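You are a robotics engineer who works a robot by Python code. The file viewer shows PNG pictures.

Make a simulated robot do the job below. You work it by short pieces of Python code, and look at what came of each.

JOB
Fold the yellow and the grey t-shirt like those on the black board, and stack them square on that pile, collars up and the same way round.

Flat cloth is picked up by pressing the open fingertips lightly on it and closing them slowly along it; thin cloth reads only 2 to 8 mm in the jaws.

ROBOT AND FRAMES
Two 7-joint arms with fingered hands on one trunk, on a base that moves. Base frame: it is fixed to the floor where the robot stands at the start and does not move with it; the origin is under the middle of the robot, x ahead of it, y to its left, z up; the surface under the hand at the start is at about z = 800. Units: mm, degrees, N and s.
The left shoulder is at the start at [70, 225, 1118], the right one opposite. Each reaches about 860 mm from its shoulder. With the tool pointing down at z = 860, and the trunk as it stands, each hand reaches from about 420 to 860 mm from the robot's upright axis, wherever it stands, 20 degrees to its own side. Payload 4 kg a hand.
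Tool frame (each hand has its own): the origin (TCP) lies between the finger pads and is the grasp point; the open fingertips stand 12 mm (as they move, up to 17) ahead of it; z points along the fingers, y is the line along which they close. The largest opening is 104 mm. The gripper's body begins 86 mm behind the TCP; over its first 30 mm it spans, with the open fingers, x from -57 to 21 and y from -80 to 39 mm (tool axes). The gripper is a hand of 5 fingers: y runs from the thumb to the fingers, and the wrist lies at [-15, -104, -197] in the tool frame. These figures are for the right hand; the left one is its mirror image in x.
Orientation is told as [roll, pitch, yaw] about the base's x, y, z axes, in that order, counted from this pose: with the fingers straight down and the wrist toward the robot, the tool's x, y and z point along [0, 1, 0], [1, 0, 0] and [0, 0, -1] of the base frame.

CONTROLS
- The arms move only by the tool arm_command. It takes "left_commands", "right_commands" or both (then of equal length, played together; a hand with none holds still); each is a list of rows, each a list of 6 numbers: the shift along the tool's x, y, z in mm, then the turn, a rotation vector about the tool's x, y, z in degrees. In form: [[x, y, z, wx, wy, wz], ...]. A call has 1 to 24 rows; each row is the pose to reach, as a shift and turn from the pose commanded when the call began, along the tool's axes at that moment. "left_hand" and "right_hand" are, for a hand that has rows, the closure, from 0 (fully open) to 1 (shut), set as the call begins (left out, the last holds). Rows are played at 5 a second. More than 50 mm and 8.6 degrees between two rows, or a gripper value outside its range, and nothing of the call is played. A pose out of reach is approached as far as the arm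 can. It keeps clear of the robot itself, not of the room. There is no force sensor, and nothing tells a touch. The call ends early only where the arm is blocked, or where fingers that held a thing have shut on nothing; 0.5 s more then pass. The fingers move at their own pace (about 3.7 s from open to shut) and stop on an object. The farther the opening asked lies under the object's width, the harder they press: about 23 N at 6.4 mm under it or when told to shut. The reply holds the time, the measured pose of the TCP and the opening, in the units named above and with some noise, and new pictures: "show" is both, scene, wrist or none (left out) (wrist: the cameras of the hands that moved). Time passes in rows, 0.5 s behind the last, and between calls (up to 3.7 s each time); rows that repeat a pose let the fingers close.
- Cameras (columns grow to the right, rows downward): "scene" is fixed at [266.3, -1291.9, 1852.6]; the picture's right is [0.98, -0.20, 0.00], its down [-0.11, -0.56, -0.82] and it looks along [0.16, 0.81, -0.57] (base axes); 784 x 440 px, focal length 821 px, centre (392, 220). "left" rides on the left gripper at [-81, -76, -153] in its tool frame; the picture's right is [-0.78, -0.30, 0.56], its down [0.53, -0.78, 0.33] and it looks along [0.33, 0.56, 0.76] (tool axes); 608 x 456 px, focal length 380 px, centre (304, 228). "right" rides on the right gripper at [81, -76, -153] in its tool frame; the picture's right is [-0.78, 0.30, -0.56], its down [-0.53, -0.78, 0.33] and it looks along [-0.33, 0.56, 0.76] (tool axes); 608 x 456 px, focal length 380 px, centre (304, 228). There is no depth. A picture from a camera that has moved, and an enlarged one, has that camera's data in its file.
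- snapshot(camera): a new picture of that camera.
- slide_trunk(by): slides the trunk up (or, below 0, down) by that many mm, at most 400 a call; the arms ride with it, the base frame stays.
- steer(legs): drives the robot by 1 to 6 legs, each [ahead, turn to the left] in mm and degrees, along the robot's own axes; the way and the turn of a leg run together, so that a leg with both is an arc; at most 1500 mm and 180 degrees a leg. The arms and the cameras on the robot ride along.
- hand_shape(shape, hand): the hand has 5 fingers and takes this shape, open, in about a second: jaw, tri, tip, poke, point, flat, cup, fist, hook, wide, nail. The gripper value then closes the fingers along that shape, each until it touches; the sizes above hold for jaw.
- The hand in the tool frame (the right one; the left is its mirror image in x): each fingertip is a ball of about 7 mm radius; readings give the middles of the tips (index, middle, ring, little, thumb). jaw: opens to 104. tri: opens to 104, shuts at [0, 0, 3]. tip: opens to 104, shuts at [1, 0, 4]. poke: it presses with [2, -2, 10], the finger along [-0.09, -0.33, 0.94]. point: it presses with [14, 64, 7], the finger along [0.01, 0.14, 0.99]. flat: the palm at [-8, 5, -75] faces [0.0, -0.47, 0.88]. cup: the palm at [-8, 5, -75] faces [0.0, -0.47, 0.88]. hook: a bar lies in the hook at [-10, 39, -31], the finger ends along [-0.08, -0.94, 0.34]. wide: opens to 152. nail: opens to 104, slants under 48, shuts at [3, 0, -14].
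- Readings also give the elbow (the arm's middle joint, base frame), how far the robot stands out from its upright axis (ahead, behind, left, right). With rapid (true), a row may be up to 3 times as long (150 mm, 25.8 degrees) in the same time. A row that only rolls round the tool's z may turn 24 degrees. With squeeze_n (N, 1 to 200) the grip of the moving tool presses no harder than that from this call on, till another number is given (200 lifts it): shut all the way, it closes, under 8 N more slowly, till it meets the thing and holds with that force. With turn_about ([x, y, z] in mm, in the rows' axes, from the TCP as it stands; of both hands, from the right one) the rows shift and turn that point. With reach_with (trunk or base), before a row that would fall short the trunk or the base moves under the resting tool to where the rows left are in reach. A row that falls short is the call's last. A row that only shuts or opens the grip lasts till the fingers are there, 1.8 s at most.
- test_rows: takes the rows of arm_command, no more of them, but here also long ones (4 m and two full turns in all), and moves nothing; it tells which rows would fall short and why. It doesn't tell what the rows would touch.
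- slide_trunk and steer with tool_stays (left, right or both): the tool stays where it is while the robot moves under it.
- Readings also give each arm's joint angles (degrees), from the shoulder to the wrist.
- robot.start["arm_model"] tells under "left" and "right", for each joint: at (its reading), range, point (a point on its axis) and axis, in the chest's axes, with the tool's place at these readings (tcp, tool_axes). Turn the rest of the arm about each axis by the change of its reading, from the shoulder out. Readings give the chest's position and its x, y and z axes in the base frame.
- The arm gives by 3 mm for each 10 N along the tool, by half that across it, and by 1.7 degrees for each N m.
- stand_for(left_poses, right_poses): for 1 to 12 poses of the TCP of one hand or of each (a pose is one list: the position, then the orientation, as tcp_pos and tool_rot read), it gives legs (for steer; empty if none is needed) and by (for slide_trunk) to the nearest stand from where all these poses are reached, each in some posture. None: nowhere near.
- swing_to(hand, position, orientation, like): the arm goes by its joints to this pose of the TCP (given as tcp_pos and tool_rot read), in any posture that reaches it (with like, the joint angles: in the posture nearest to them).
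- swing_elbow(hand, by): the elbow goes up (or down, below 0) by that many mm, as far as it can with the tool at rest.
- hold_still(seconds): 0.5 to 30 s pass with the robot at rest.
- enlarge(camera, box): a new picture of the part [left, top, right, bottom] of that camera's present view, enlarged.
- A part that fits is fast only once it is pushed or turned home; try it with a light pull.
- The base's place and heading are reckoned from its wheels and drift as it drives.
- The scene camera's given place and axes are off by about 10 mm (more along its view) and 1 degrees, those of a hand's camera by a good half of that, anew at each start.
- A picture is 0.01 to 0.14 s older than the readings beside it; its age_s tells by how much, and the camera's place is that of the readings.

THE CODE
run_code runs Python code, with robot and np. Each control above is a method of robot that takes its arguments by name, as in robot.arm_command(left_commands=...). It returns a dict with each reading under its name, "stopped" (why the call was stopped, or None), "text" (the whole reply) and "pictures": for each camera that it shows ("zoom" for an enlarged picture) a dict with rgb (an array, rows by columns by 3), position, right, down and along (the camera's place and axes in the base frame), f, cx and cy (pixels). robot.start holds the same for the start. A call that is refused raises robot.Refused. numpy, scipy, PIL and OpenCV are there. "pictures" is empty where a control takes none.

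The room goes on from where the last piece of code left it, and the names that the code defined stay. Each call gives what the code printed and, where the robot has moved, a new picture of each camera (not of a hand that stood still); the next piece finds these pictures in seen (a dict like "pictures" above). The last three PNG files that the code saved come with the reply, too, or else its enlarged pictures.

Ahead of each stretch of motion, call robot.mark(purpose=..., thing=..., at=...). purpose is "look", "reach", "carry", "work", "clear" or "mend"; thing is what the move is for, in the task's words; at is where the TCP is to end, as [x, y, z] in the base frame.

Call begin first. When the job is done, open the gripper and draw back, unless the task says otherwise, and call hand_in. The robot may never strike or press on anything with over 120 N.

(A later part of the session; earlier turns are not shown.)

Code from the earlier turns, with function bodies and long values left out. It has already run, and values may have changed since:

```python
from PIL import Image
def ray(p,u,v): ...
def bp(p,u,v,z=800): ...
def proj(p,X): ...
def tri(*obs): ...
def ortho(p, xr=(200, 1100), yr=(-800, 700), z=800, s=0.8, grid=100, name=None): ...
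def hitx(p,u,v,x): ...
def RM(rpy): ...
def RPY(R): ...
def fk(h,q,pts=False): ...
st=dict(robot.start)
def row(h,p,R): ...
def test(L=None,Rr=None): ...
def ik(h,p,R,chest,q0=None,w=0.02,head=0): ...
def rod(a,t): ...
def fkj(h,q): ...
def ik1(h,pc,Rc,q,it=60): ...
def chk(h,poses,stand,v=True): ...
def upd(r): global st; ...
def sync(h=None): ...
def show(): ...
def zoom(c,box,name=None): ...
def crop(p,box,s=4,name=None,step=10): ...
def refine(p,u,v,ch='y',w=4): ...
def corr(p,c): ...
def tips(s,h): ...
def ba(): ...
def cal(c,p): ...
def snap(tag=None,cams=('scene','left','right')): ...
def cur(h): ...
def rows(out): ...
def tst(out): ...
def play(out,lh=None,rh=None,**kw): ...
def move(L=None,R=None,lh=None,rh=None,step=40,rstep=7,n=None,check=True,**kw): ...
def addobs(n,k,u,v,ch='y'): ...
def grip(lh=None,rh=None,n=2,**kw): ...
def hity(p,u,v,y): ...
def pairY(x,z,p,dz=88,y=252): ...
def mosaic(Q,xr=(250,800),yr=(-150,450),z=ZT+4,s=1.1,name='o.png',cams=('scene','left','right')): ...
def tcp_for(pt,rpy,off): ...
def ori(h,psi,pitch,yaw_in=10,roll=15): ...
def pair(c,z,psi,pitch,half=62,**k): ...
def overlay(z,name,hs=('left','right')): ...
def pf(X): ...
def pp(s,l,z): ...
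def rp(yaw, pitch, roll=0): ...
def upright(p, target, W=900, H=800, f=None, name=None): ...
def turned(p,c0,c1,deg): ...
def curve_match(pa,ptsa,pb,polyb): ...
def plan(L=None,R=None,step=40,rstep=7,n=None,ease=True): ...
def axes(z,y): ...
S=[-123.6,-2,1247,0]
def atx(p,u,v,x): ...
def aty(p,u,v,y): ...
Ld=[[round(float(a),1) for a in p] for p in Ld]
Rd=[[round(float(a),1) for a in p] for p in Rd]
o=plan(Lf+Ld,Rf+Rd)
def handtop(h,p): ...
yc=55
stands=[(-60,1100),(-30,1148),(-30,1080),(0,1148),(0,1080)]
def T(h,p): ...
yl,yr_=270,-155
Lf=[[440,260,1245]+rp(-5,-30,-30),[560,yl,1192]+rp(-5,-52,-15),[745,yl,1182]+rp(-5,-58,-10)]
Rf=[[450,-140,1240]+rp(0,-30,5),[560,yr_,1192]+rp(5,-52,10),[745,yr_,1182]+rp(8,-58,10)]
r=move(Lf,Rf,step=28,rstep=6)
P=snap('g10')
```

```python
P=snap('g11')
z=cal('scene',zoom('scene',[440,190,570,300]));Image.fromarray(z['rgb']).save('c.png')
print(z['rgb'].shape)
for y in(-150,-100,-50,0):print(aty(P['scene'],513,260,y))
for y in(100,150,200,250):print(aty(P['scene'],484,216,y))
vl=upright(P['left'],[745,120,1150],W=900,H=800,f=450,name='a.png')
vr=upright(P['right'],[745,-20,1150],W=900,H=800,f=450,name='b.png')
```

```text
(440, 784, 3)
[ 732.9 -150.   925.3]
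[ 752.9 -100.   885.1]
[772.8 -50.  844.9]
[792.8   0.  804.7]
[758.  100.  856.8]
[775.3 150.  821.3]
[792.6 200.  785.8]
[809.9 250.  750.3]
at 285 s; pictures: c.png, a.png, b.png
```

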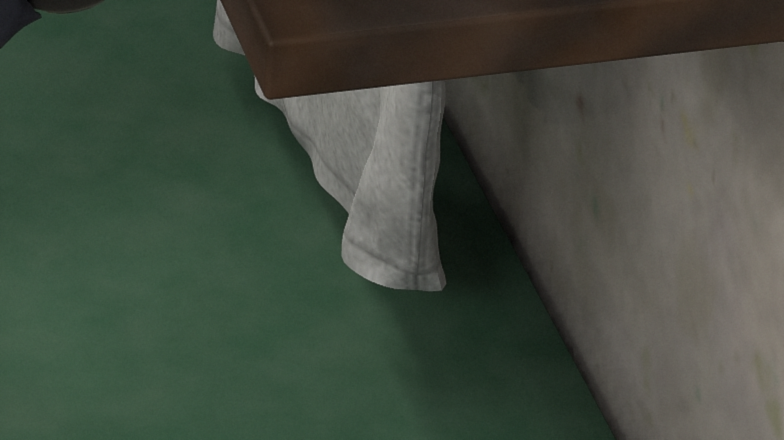

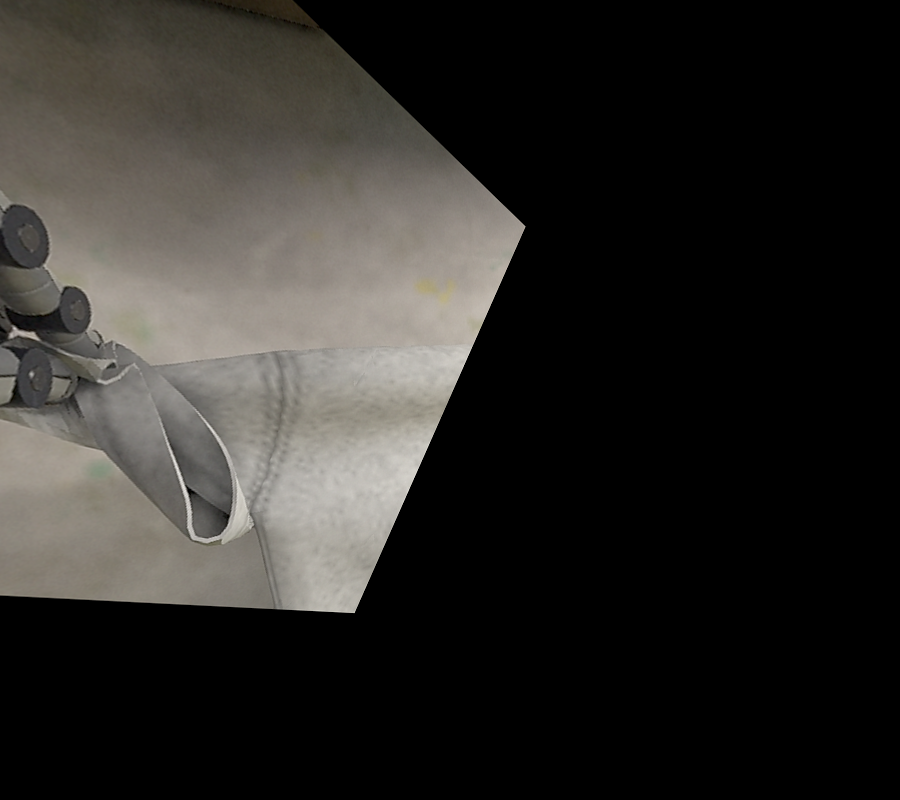

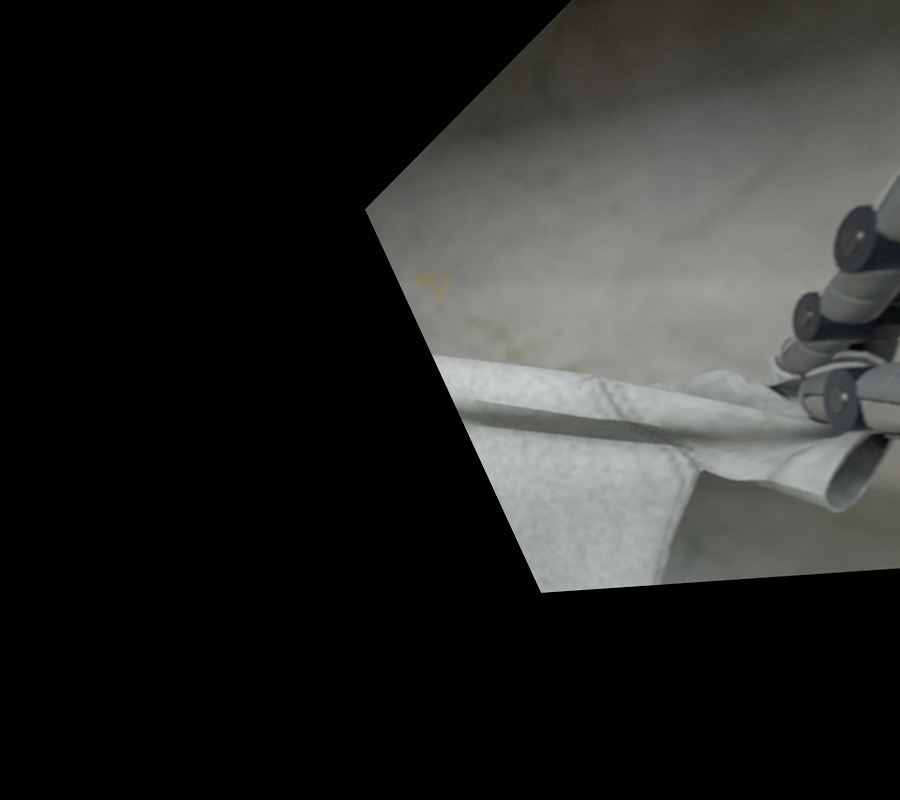

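```python
Ld=[[740,yl,1140]+rp(-5,-56,-10),[716,yl,1112]+rp(-7,-53,-10),[680,yl,1085]+rp(-10,-50,-10),[600,yl,1015]+rp(-20,-42,-10),[520,yl,947]+rp(-38,-31,-6)]
Rd=[[740,yr_,1140]+rp(8,-56,10),[716,yr_,1112]+rp(8,-53,10),[680,yr_,1085]+rp(8,-50,10),[600,yr_,1015]+rp(10,-42,10),[520,yr_,947]+rp(12,-34,10)]
robot.mark(purpose='work',thing='grey t-shirt',at=[520,yl,947])
r=move(Ld,Rd,step=22,rstep=5)
show()
P=snap('g12')
Image.fromarray(P['scene']['rgb']).resize((1568,880),Image.BICUBIC).save('a.png')
ortho(P['scene'],(200,860),(-300,440),802,1.2,name='b.png');
```

```text
18 rows: every row is in reach
left [519.2, 270.0, 947.5] [-6.3, -31.1, -37.7] w 0.0 cmd [520. 270. 947.] q [ 34.  50. -35.  79. 109. -37. -52.]
right [519.7, -155.7, 947.7] [10.1, -34.2, 11.9] w 0.0 cmd [ 520. -155.  947.] q [ 63.  50. -90. 100. -14. -31. 102.]
base [-123.0, -3.3, 0.1] chest [-123.6, -1.9, 1247.4] t 289.3
at 289 s; pictures: scene, right, left, a.png, b.png
```

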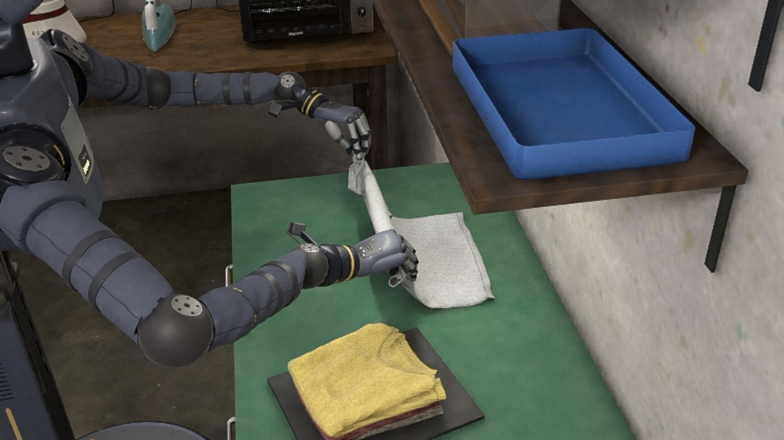

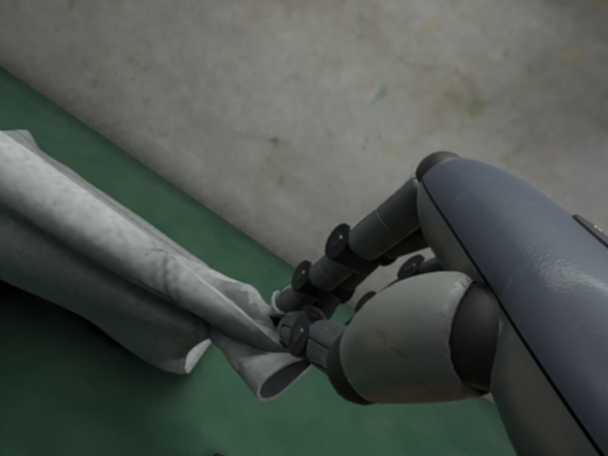

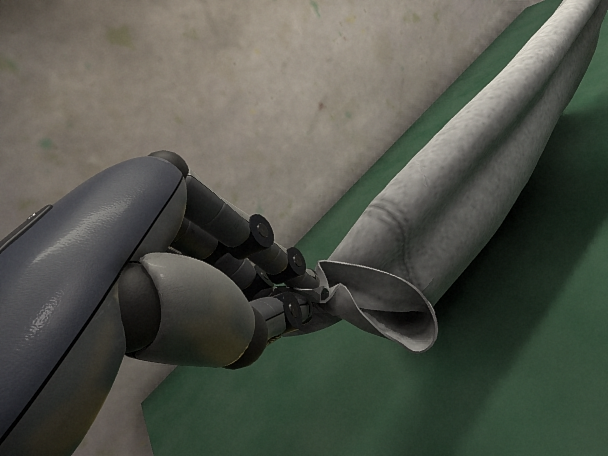

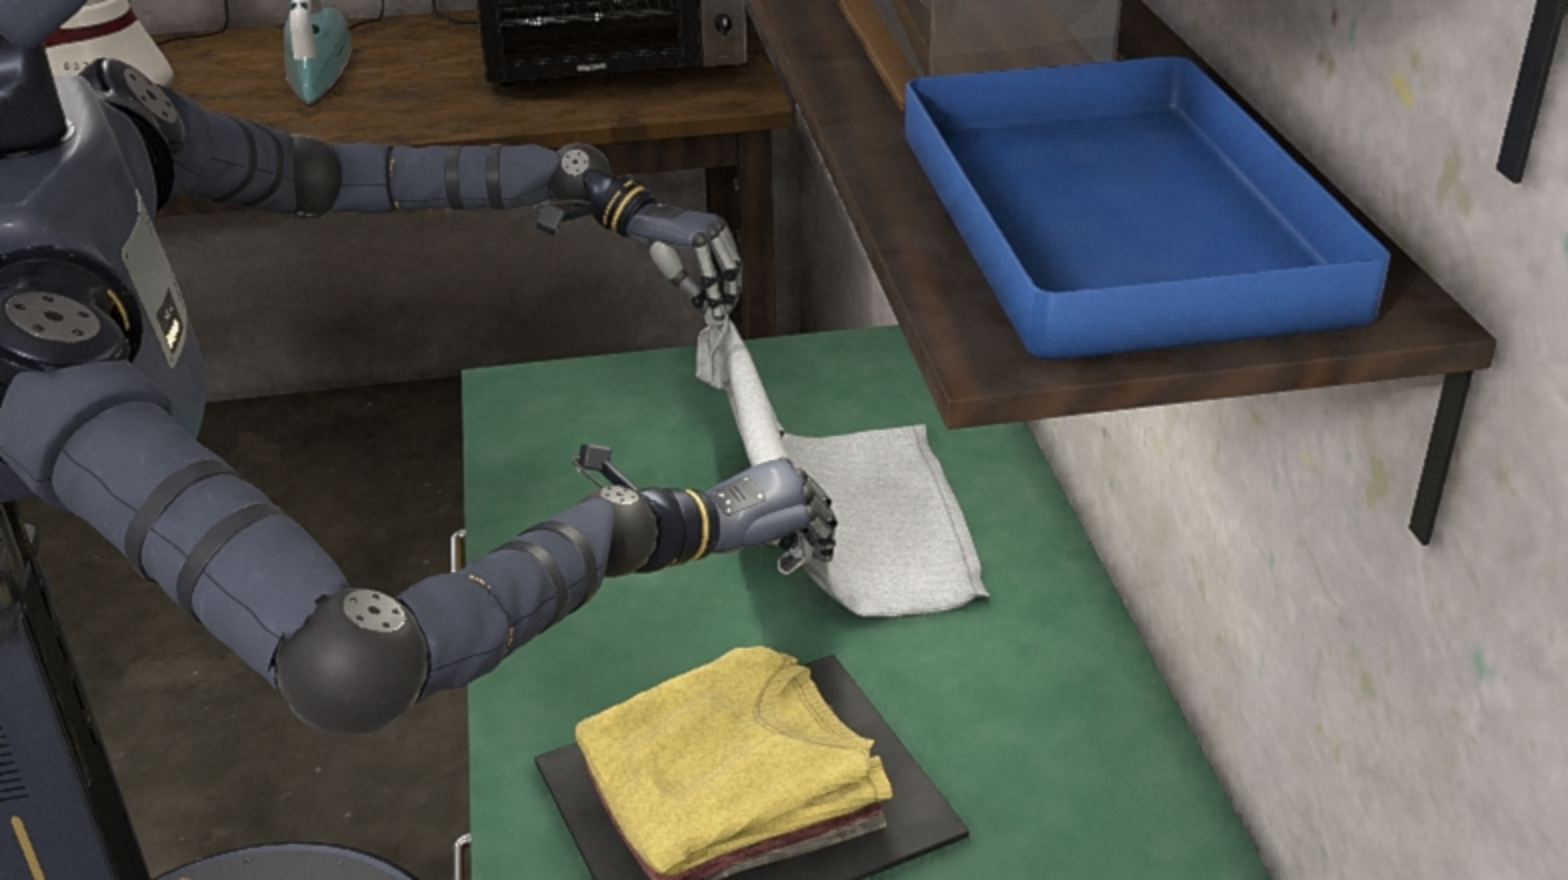

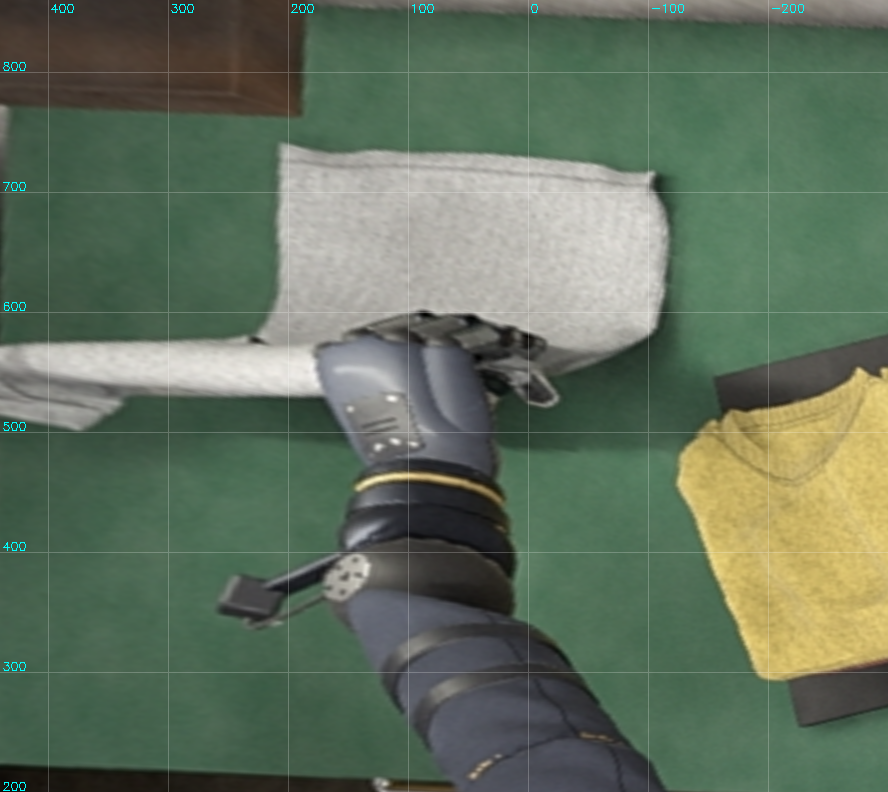

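```python
Ld=[[460,yl,892]+rp(-62,-22,-3),[415,yl+3,852]+rp(-82,-15,0),[385,yl+6,826]+rp(-95,-10,0)]
Rd=[[460,yr_,892]+rp(12,-28,10),[415,yr_,852]+rp(14,-23,10),[385,yr_,826]+rp(15,-20,10)]
robot.mark(purpose='work',thing='grey t-shirt',at=[385,yl+6,826])
r=move(Ld,Rd,step=22,rstep=6)
show()
P=snap('g13')
z=cal('scene',zoom('scene',[240,160,520,330]));Image.fromarray(z['rgb']).save('a.png')
ortho(z,(200,860),(-300,440),802,1.2,name='b.png');
```

```text
12 rows: every row is in reach
left [384.2, 275.8, 826.4] [-0.1, -10.3, -95.1] w 0.0 cmd [385. 276. 826.] q [ 39.  45. -45.  66. 106. -80. -94.]
right [385.1, -155.6, 827.0] [10.0, -20.0, 15.2] w 0.0 cmd [ 385. -155.  826.] q [ 51.  55. -96. 109. -16. -35. 101.]
base [-123.0, -3.3, 0.1] chest [-123.5, -1.9, 1247.8] t 292.1
at 292 s; pictures: scene, right, left, a.png, b.png
```

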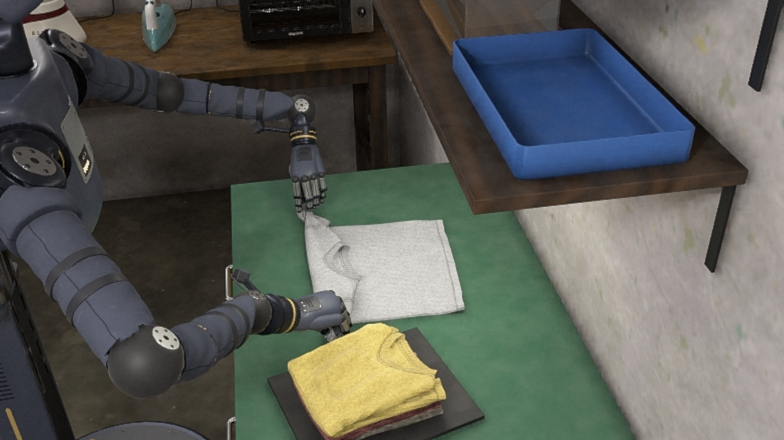

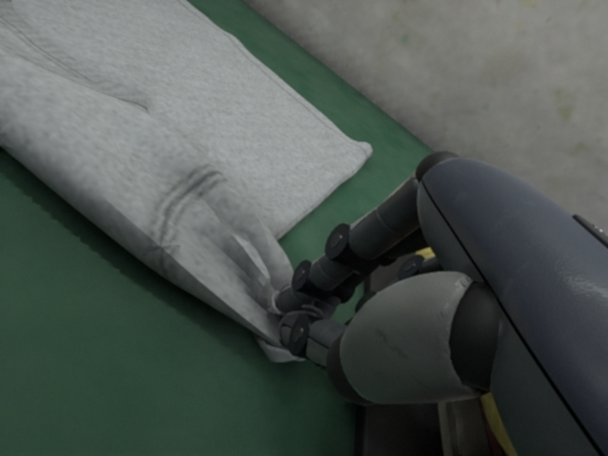

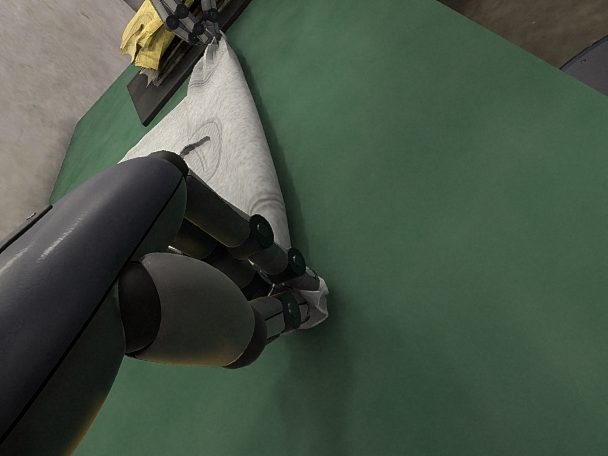

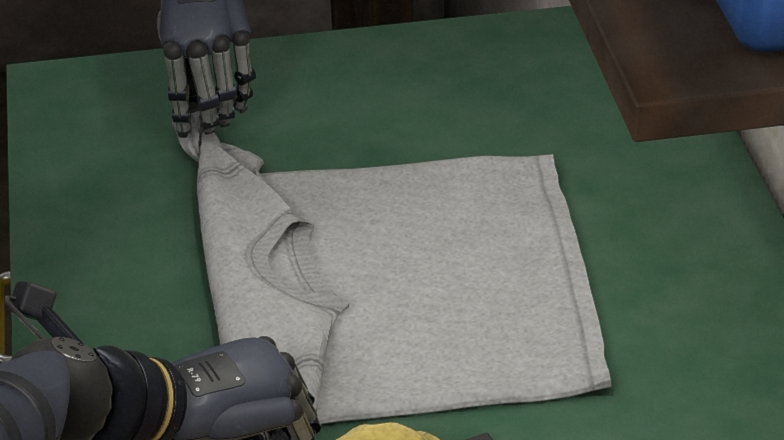

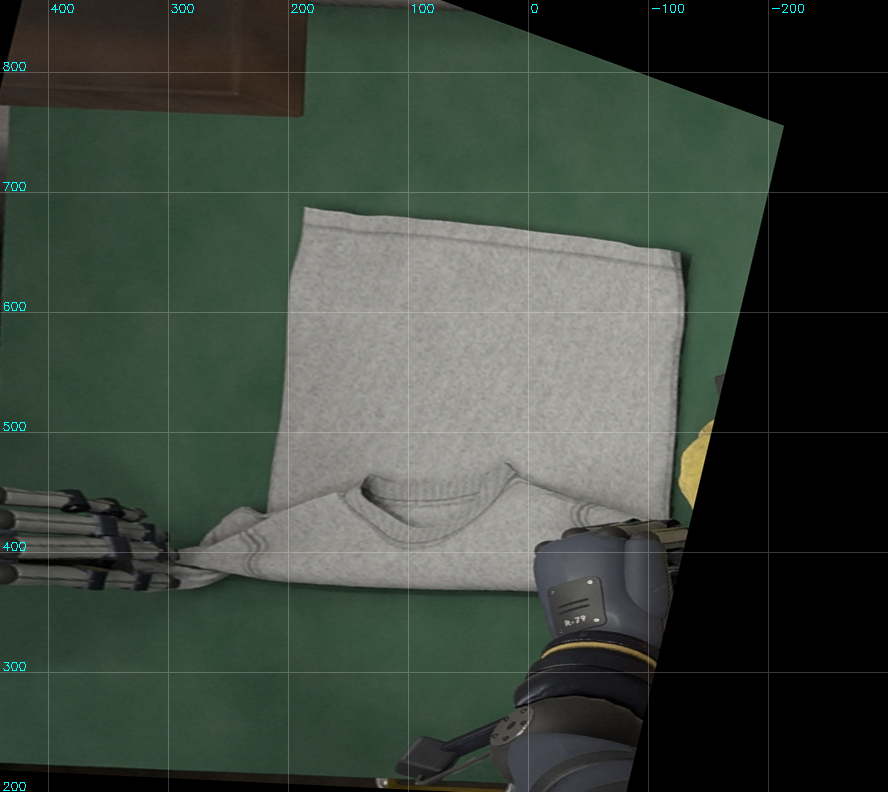

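```python
robot.mark(purpose='clear',thing='grey t-shirt',at=[383,290,845])
r=move([[385,278,826]+rp(-95,-10),[384,284,830]+rp(-95,-10),[383,292,848]+rp(-92,-10)],
       [[385,-156,826]+rp(15,-20,10),[385,-158,830]+rp(15,-20,10),[385,-160,850]+rp(15,-20,10)],lh=0.68,rh=0.68,n=8,check=False)
robot.mark(purpose='reach',thing='grey t-shirt',at=[425,180,885])
r=move([[390,270,885]+rp(-70,-10),[410,185,890]+rp(-15,-12,-8)],
       [[390,-135,885]+rp(14,-17,10),[415,-35,890]+rp(10,-12,8)],lh=0.72,rh=0.72,step=30,rstep=7)
show()
P=snap('g14')
z=cal('scene',zoom('scene',[240,160,520,330]));Image.fromarray(z['rgb']).save('a.png')
ortho(z,(200,860),(-300,440),802,1.2,name='b.png');
```

```text
13 rows: every row is in reach
left [409.1, 185.4, 891.1] [-8.1, -11.9, -15.0] w 28.6 cmd [410. 185. 890.] q [ 22.  49. -39. 113.  32. -49.  36.]
right [414.7, -35.9, 891.3] [8.1, -12.0, 9.9] w 28.9 cmd [415. -35. 890.] q [ 68.  34. -98. 109.  15. -60.  91.]
base [-123.0, -3.3, 0.1] chest [-123.7, -2.0, 1247.4] t 297.4
at 297 s; pictures: scene, right, left, a.png, b.png
```

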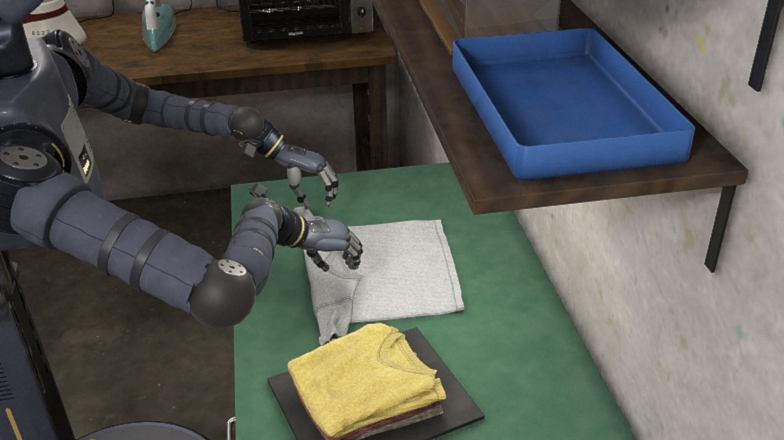

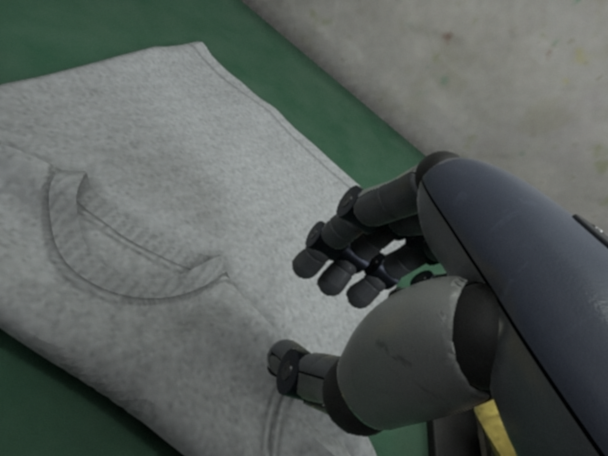

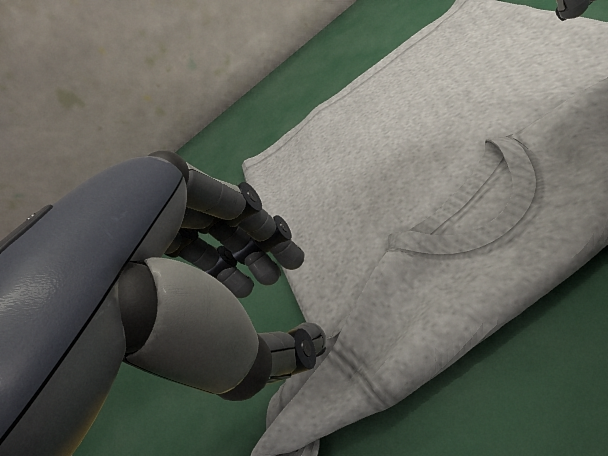

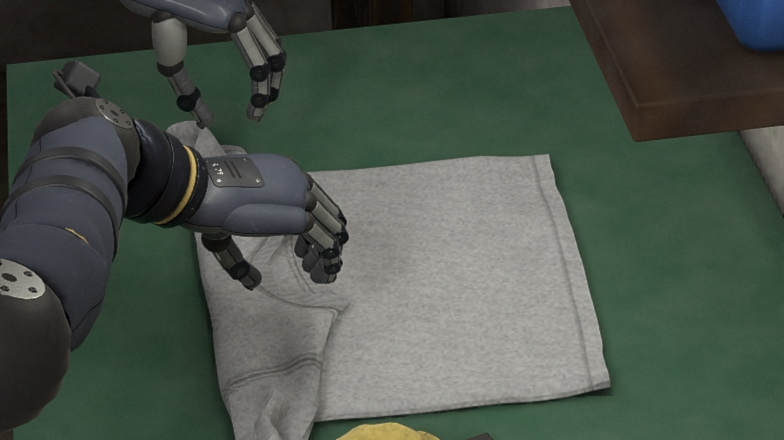

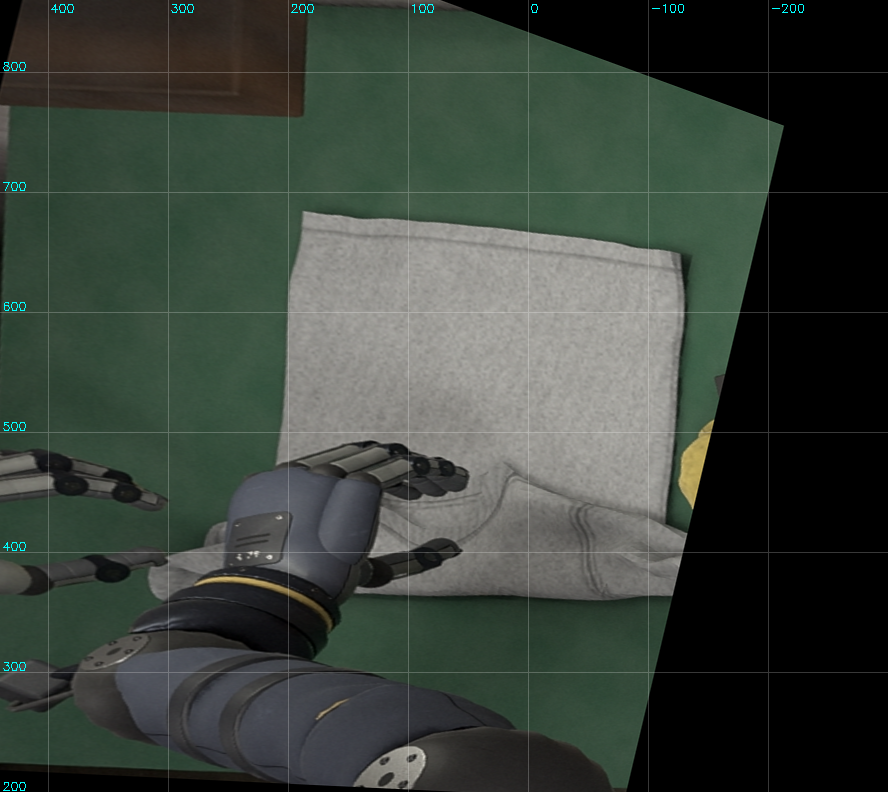

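```python
a=ortho(P['left'],(320,560),(-160,330),811,2.6,grid=50)
b=ortho(P['right'],(320,560),(-160,330),811,2.6,grid=50)
Image.fromarray(np.vstack([a,b])).save('a.png')
print('neck L',tri((P['left'],389,238),(P['right'],52,168)))
print('neck R',tri((P['left'],512,138),(P['right'],224,275)))
print('neck L2',tri((P['left'],412,231),(P['right'],85,173)))
print('neck R2',tri((P['left'],487,142),(P['right'],222,256)))
print('hem L',tri((P['left'],244,161),(P['right'],203,43)))
print(tips(st,'left').round(0),tips(st,'right').round(0))
zl=cal('left',zoom('left',[200,300,408,456]));Image.fromarray(zl['rgb']).save('b.png')
z2=cal('scene',zoom('scene',[280,280,400,360]));Image.fromarray(z2['rgb']).save('c.png')
```

```text
neck L (array([443.6, 120.2, 825.5]), [3.9, 3.9])
neck R (array([462. ,   1.8, 806.1]), [0.8, 0.8])
neck L2 (array([447.1, 105.6, 822.8]), [3.7, 3.7])
neck R2 (array([476.8,  11.2, 802.8]), [0.6, 0.6])
hem L (array([683.6, 168.4, 810.2]), [0.7, 0.7])
[[428. 173. 892.]
 [434. 190. 891.]
 [438. 206. 891.]
 [443. 222. 902.]
 [388. 190. 884.]] [[436. -26. 893.]
 [438. -42. 891.]
 [441. -58. 892.]
 [445. -75. 902.]
 [393. -39. 884.]]
at 297 s; pictures: a.png, b.png, c.png
```

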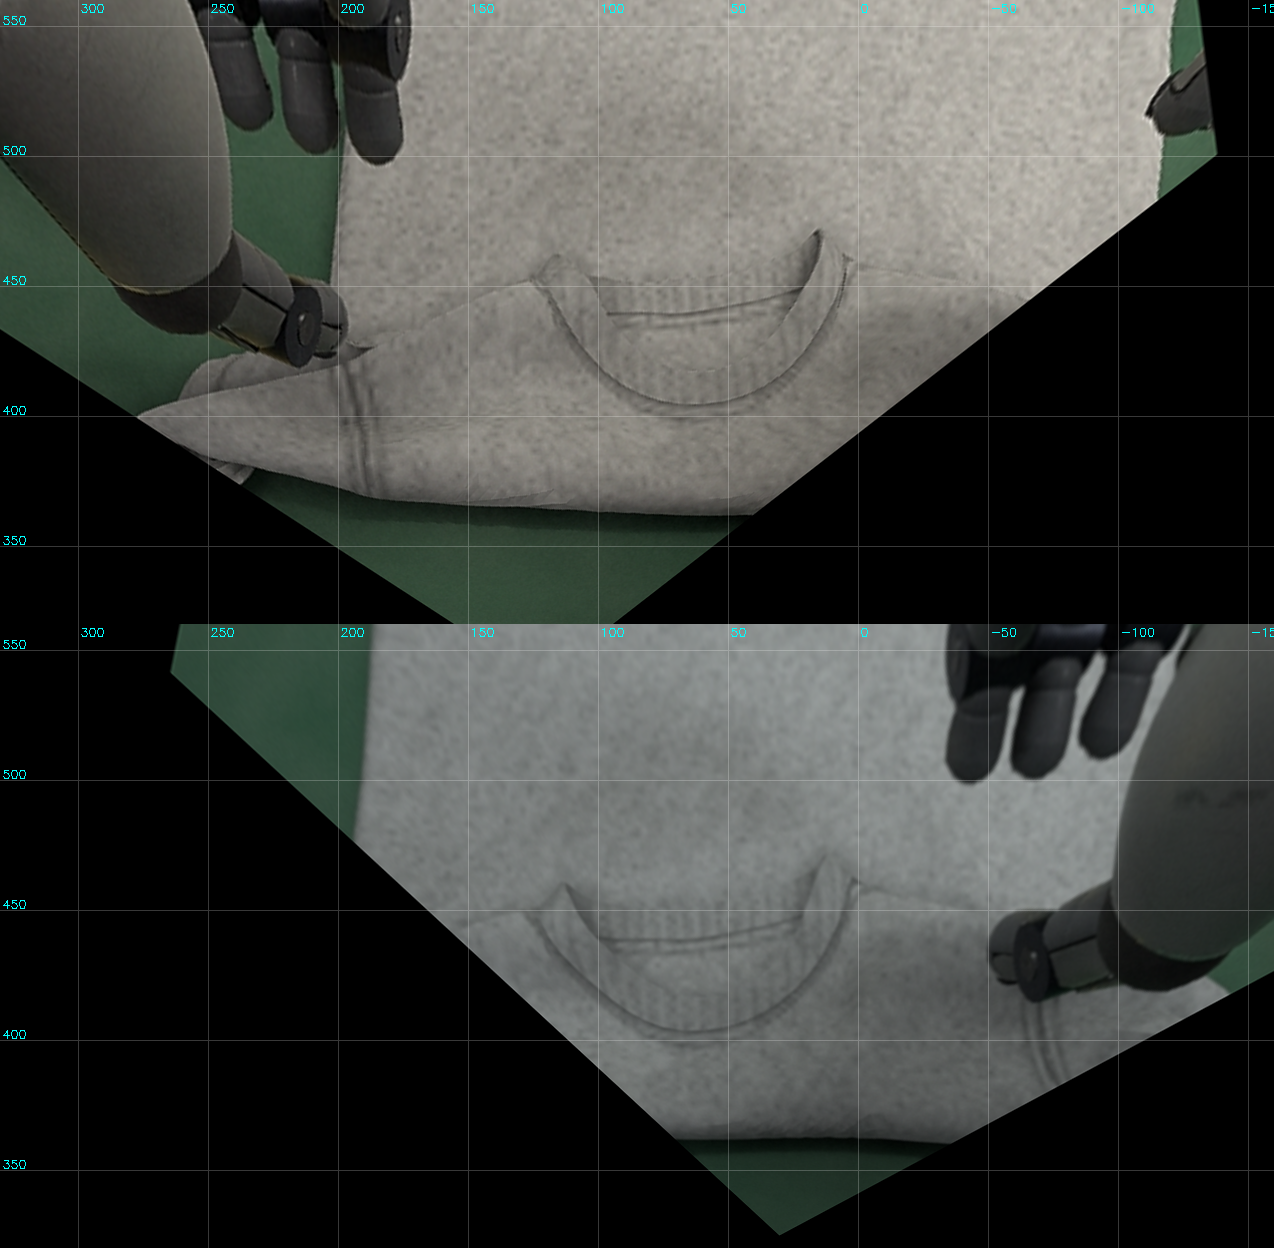

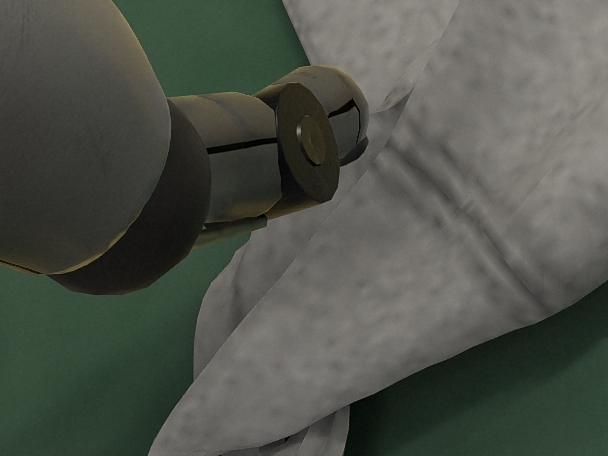

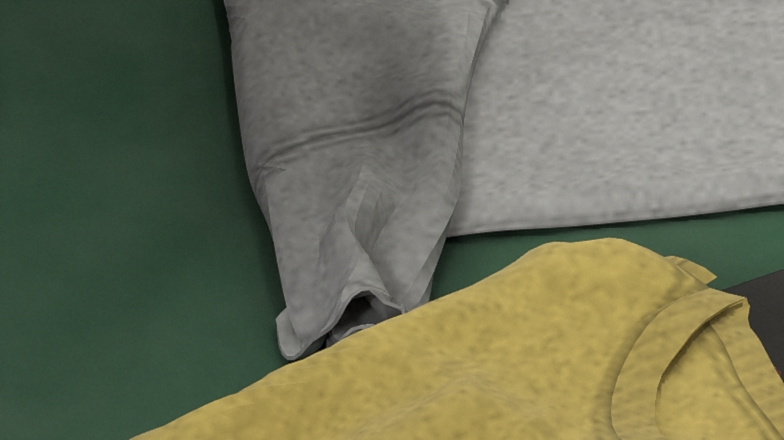

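```python
OL=rp(-12,-2,-6);OR_=rp(4,-2,6)
robot.mark(purpose='reach',thing='grey t-shirt',at=[410,172,816])
r=move([[411,174,845]+OL,[410,172,816]+OL],[[426,-42,845]+OR_,[427,-42,816]+OR_],step=22,rstep=6)
print(tips(st,'left').round(0),tips(st,'right').round(0))
P0=snap('g15')
robot.mark(purpose='work',thing='grey t-shirt',at=[390,172,845])
r=move([[402,173,816]+OL],[[419,-42,816]+OR_],lh=1,rh=1,n=6,check=False,squeeze_n=14)
r=move([[398,173,830]+OL,[388,173,846]+rp(-12,-6,-6)],[[414,-42,832]+OR_,[402,-42,852]+rp(4,-6,6)],step=12,check=False)
show()
P=snap('g16')
z=cal('scene',zoom('scene',[250,190,430,350]));Image.fromarray(z['rgb']).save('a.png')
Image.fromarray(np.hstack([P0['left']['rgb'],P0['right']['rgb']])).save('b.png')
```

```text
6 rows: every row is in reach
[[429. 162. 815.]
 [433. 178. 813.]
 [437. 195. 814.]
 [442. 209. 826.]
 [387. 176. 814.]] [[449. -35. 814.]
 [449. -52. 813.]
 [450. -68. 815.]
 [454. -85. 825.]
 [404. -44. 813.]]
left [387.1, 173.4, 847.0] [-5.8, -5.7, -12.2] w 0.0 cmd [388. 173. 846.] q [ 20.  44. -42. 112.  24. -56.  40.]
right [401.4, -42.7, 853.6] [6.0, -6.0, 3.9] w 0.0 cmd [402. -42. 852.] q [  66.   30. -100.  106.   18.  -66.   94.]
base [-123.0, -3.3, 0.1] chest [-123.7, -1.9, 1246.9] t 303.6
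at 304 s; pictures: scene, right, left, a.png, b.png
```

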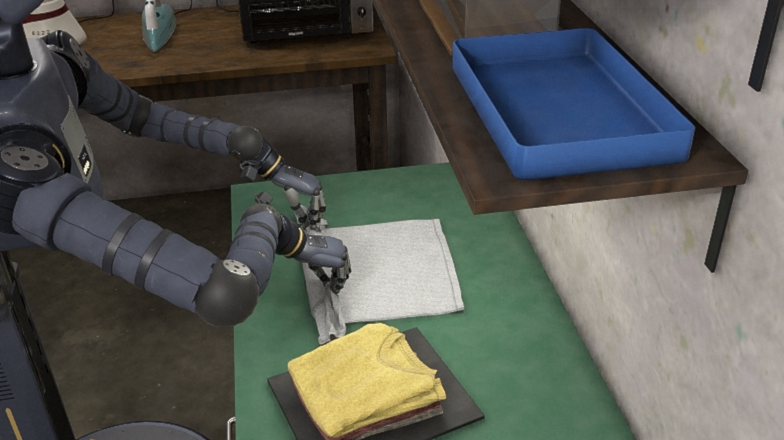

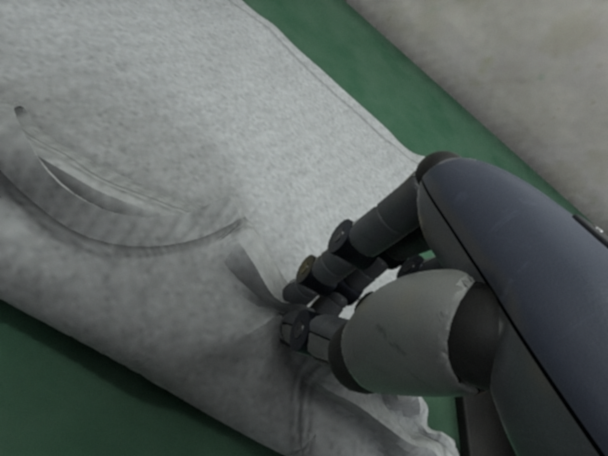

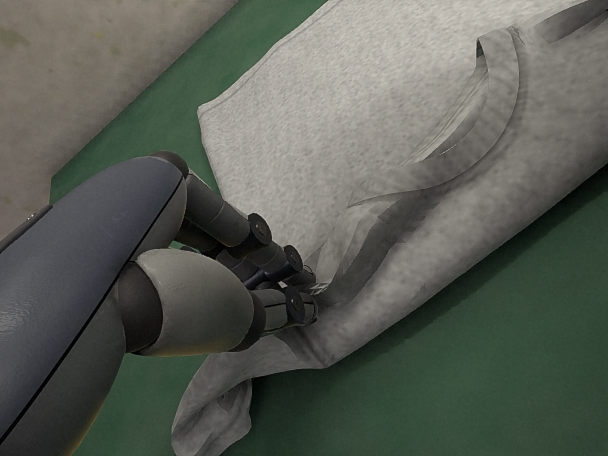

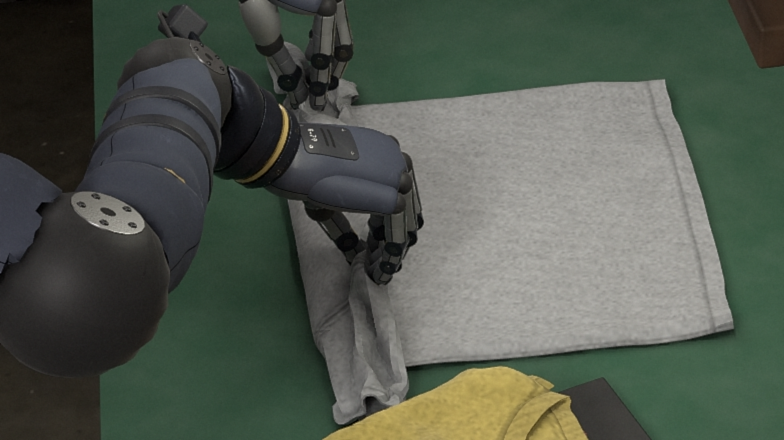

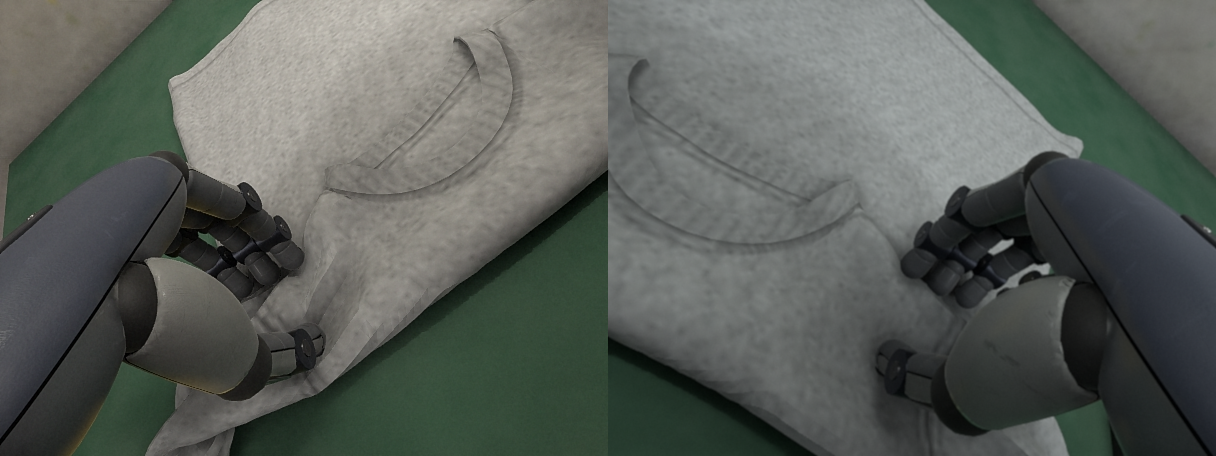

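```python
Lw=[[368,176,862]+rp(-12,-14,-6),[340,178,852]+rp(-12,-24,-6),[320,178,824]+rp(-12,-26,-6)]
Rw=[[368,-45,876]+rp(4,-14,6),[322,-47,860]+rp(4,-24,6),[296,-47,824]+rp(4,-26,6)]
chk('left',Lw,S);chk('right',Rw,S)
robot.mark(purpose='work',thing='grey t-shirt',at=[320,178,824])
r=move(Lw,Rw,step=16,rstep=5)
show()
P=snap('g17')
z=cal('scene',zoom('scene',[230,190,410,350]));Image.fromarray(z['rgb']).save('a.png')
a=ortho(P['left'],(200,480),(-220,330),808,2.2,grid=50)
b=ortho(P['right'],(200,480),(-220,330),808,2.2,grid=50)
Image.fromarray(np.vstack([a,b])).save('b.png')
```

```text
l [368, 176, 862, np.float64(-6.000000000000002), np.float64(-13.999999999999995), np.float64(-12.000000000000004)] margin 25 [ 27.  56. -60. 119.   9. -47.  64.] el [  46.  487. 1075.] wr [ 230.  242. 1025.]
l [340, 178, 852, np.float64(-6.000000000000002), np.float64(-23.999999999999996), np.float64(-12.000000000000002)] margin 23 [ 13.  58. -55. 121. -17. -40.  79.] el [  -0.  493. 1063.] wr [177. 249. 987.]
l [320, 178, 824, np.float64(-6.000000000000002), np.float64(-26.0), np.float64(-11.999999999999998)] margin 25 [  5.  56. -53. 119. -30. -37.  86.] el [ -25.  487. 1050.] wr [152. 250. 953.]
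r [368, -45, 876, np.float64(6.000000000000001), np.float64(-13.999999999999995), np.float64(4.0)] margin 28 [ 31.  30. -64. 116.  -4. -74.  69.] el [ 104. -375.  997.] wr [ 222.  -91. 1040.]
r [322, -47, 860, np.float64(6.000000000000001), np.float64(-24.000000000000007), np.float64(3.999999999999999)] margin 23 [ 13.  30. -61. 121. -27. -67.  71.] el [  22. -376.  962.] wr [150. -95. 995.]
r [296, -47, 824, np.float64(6.000000000000001), np.float64(-26.0), np.float64(3.999999999999999)] margin 26 [  6.  30. -62. 118. -38. -62.  76.] el [ -14. -376.  954.] wr [120. -95. 953.]
11 rows: every row is in reach
left [319.1, 178.8, 825.1] [-6.1, -25.8, -11.9] w 0.0 cmd [320. 178. 824.] q [-12.  43. -29. 119. -14. -31.  56.]
right [295.8, -48.1, 824.6] [5.8, -25.8, 4.2] w 0.0 cmd [296. -47. 824.] q [  50.   32. -111.  118.  -26.  -84.  111.]
base [-123.0, -3.3, 0.1] chest [-123.8, -1.9, 1247.5] t 306.3
at 306 s; pictures: scene, right, left, a.png, b.png
```

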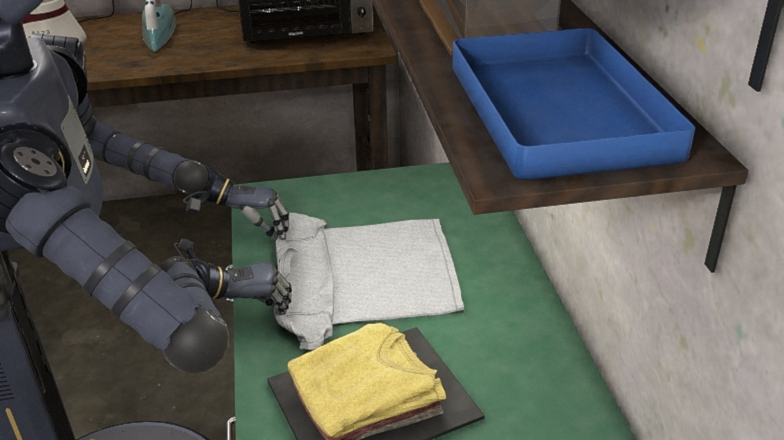

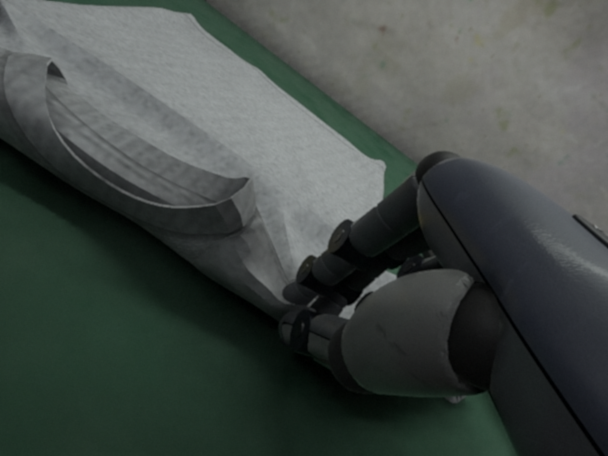

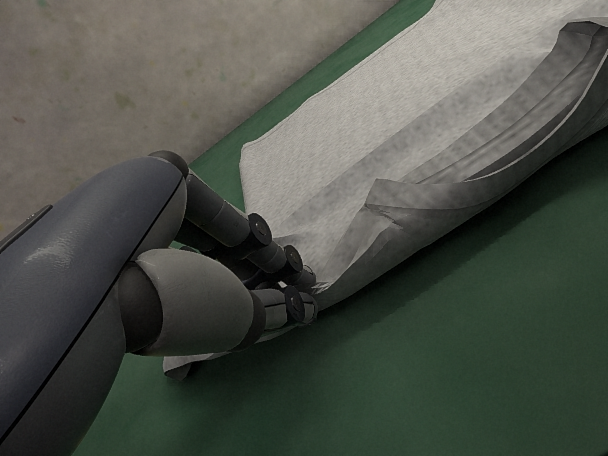

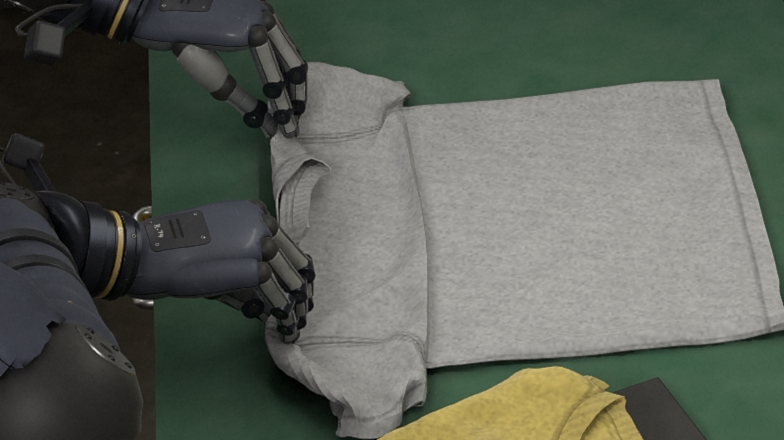

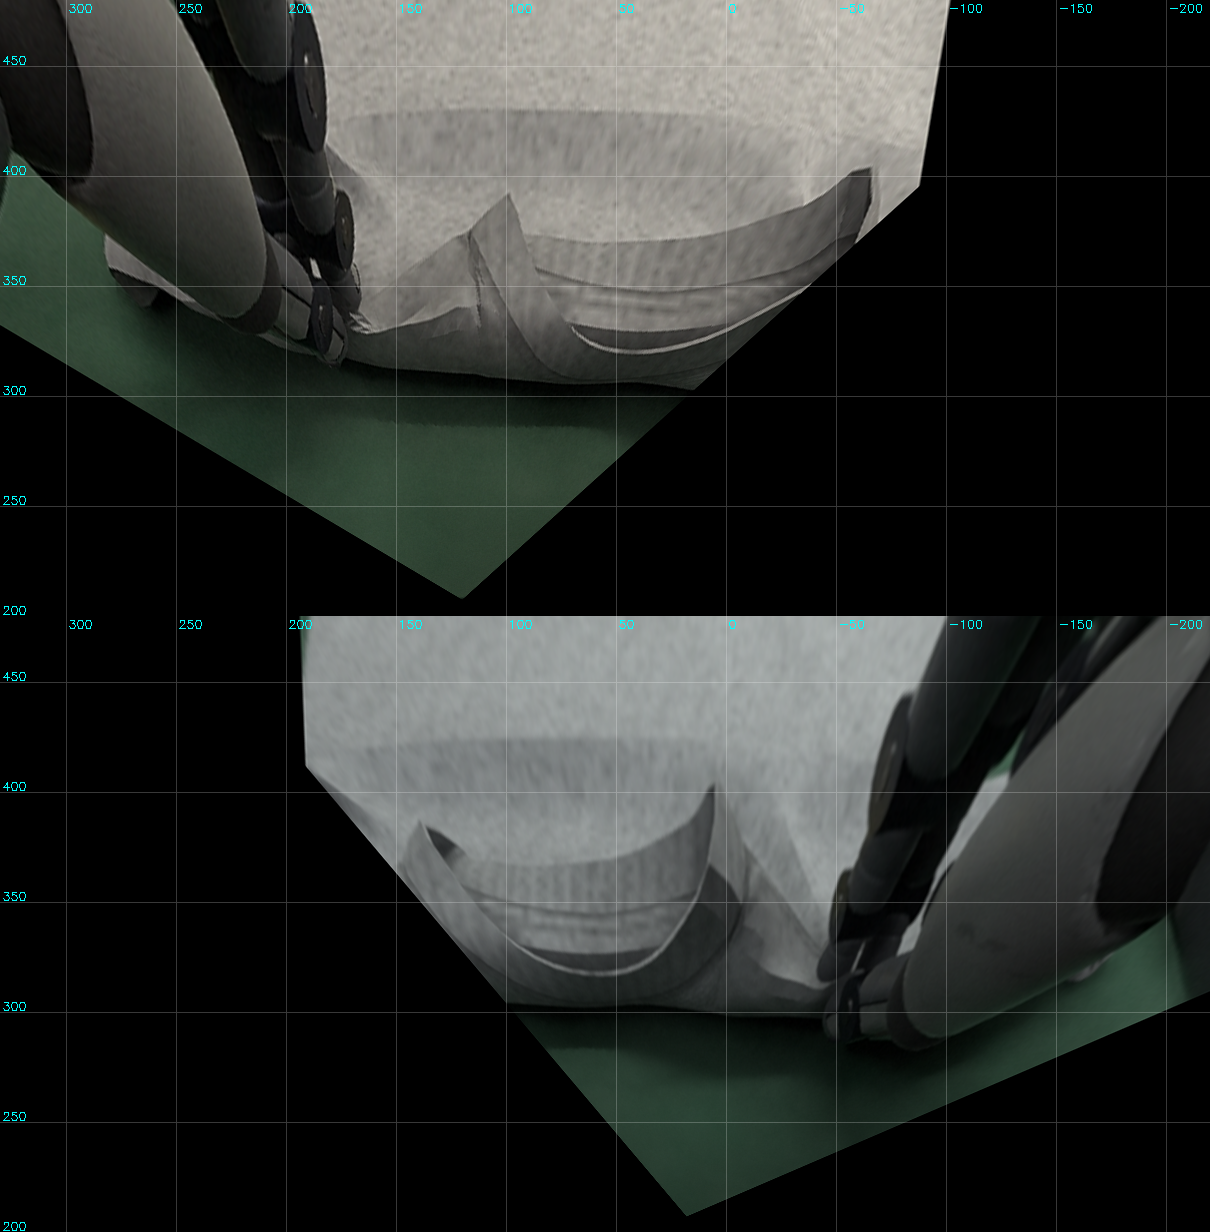

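```python
Lw=[[320,178,870]+rp(-12,-28,-6),[325,178,925]+rp(-12,-32,-6)]
Rw=[[296,-47,870]+rp(4,-28,6),[299,-47,925]+rp(4,-32,6)]
chk('left',Lw,S);chk('right',Rw,S)
robot.mark(purpose='work',thing='grey t-shirt',at=[325,178,925])
r=move(Lw,Rw,step=20,rstep=5)
show()
P=snap('g18')
z=cal('scene',zoom('scene',[230,170,480,350]));Image.fromarray(z['rgb']).save('a.png')
```

```text
l [320, 178, 870, np.float64(-6.000000000000002), np.float64(-28.0), np.float64(-12.000000000000002)] margin 18 [  8.  60. -54. 126. -27. -41.  85.] el [ -19.  501. 1072.] wr [148. 251. 993.]
l [325, 178, 925, np.float64(-6.000000000000001), np.float64(-31.999999999999993), np.float64(-12.000000000000002)] margin 11 [ 10.  64. -53. 133. -25. -44.  86.] el [ -13.  513. 1094.] wr [ 145.  253. 1035.]
r [296, -47, 870, np.float64(6.0), np.float64(-28.0), np.float64(4.0)] margin 19 [  7.  30. -61. 125. -37. -67.  71.] el [ -10. -377.  956.] wr [115. -95. 993.]
r [299, -47, 925, np.float64(6.000000000000002), np.float64(-31.999999999999993), np.float64(3.999999999999999)] margin 12 [  7.  29. -59. 132. -37. -70.  66.] el [  -6. -372.  954.] wr [ 110.  -96. 1035.]
8 rows: every row is in reach
left [323.8, 178.1, 926.0] [-6.1, -31.8, -11.9] w 0.0 cmd [325. 178. 925.] q [-11.  50. -25. 133. -11. -38.  57.]
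right [299.3, -48.3, 926.6] [6.2, -31.8, 4.1] w 0.0 cmd [299. -47. 925.] q [  56.   34. -108.  132.  -25.  -93.  104.]
base [-123.0, -3.3, 0.1] chest [-123.6, -1.8, 1247.7] t 308.2
at 308 s; pictures: scene, right, left, a.png
```

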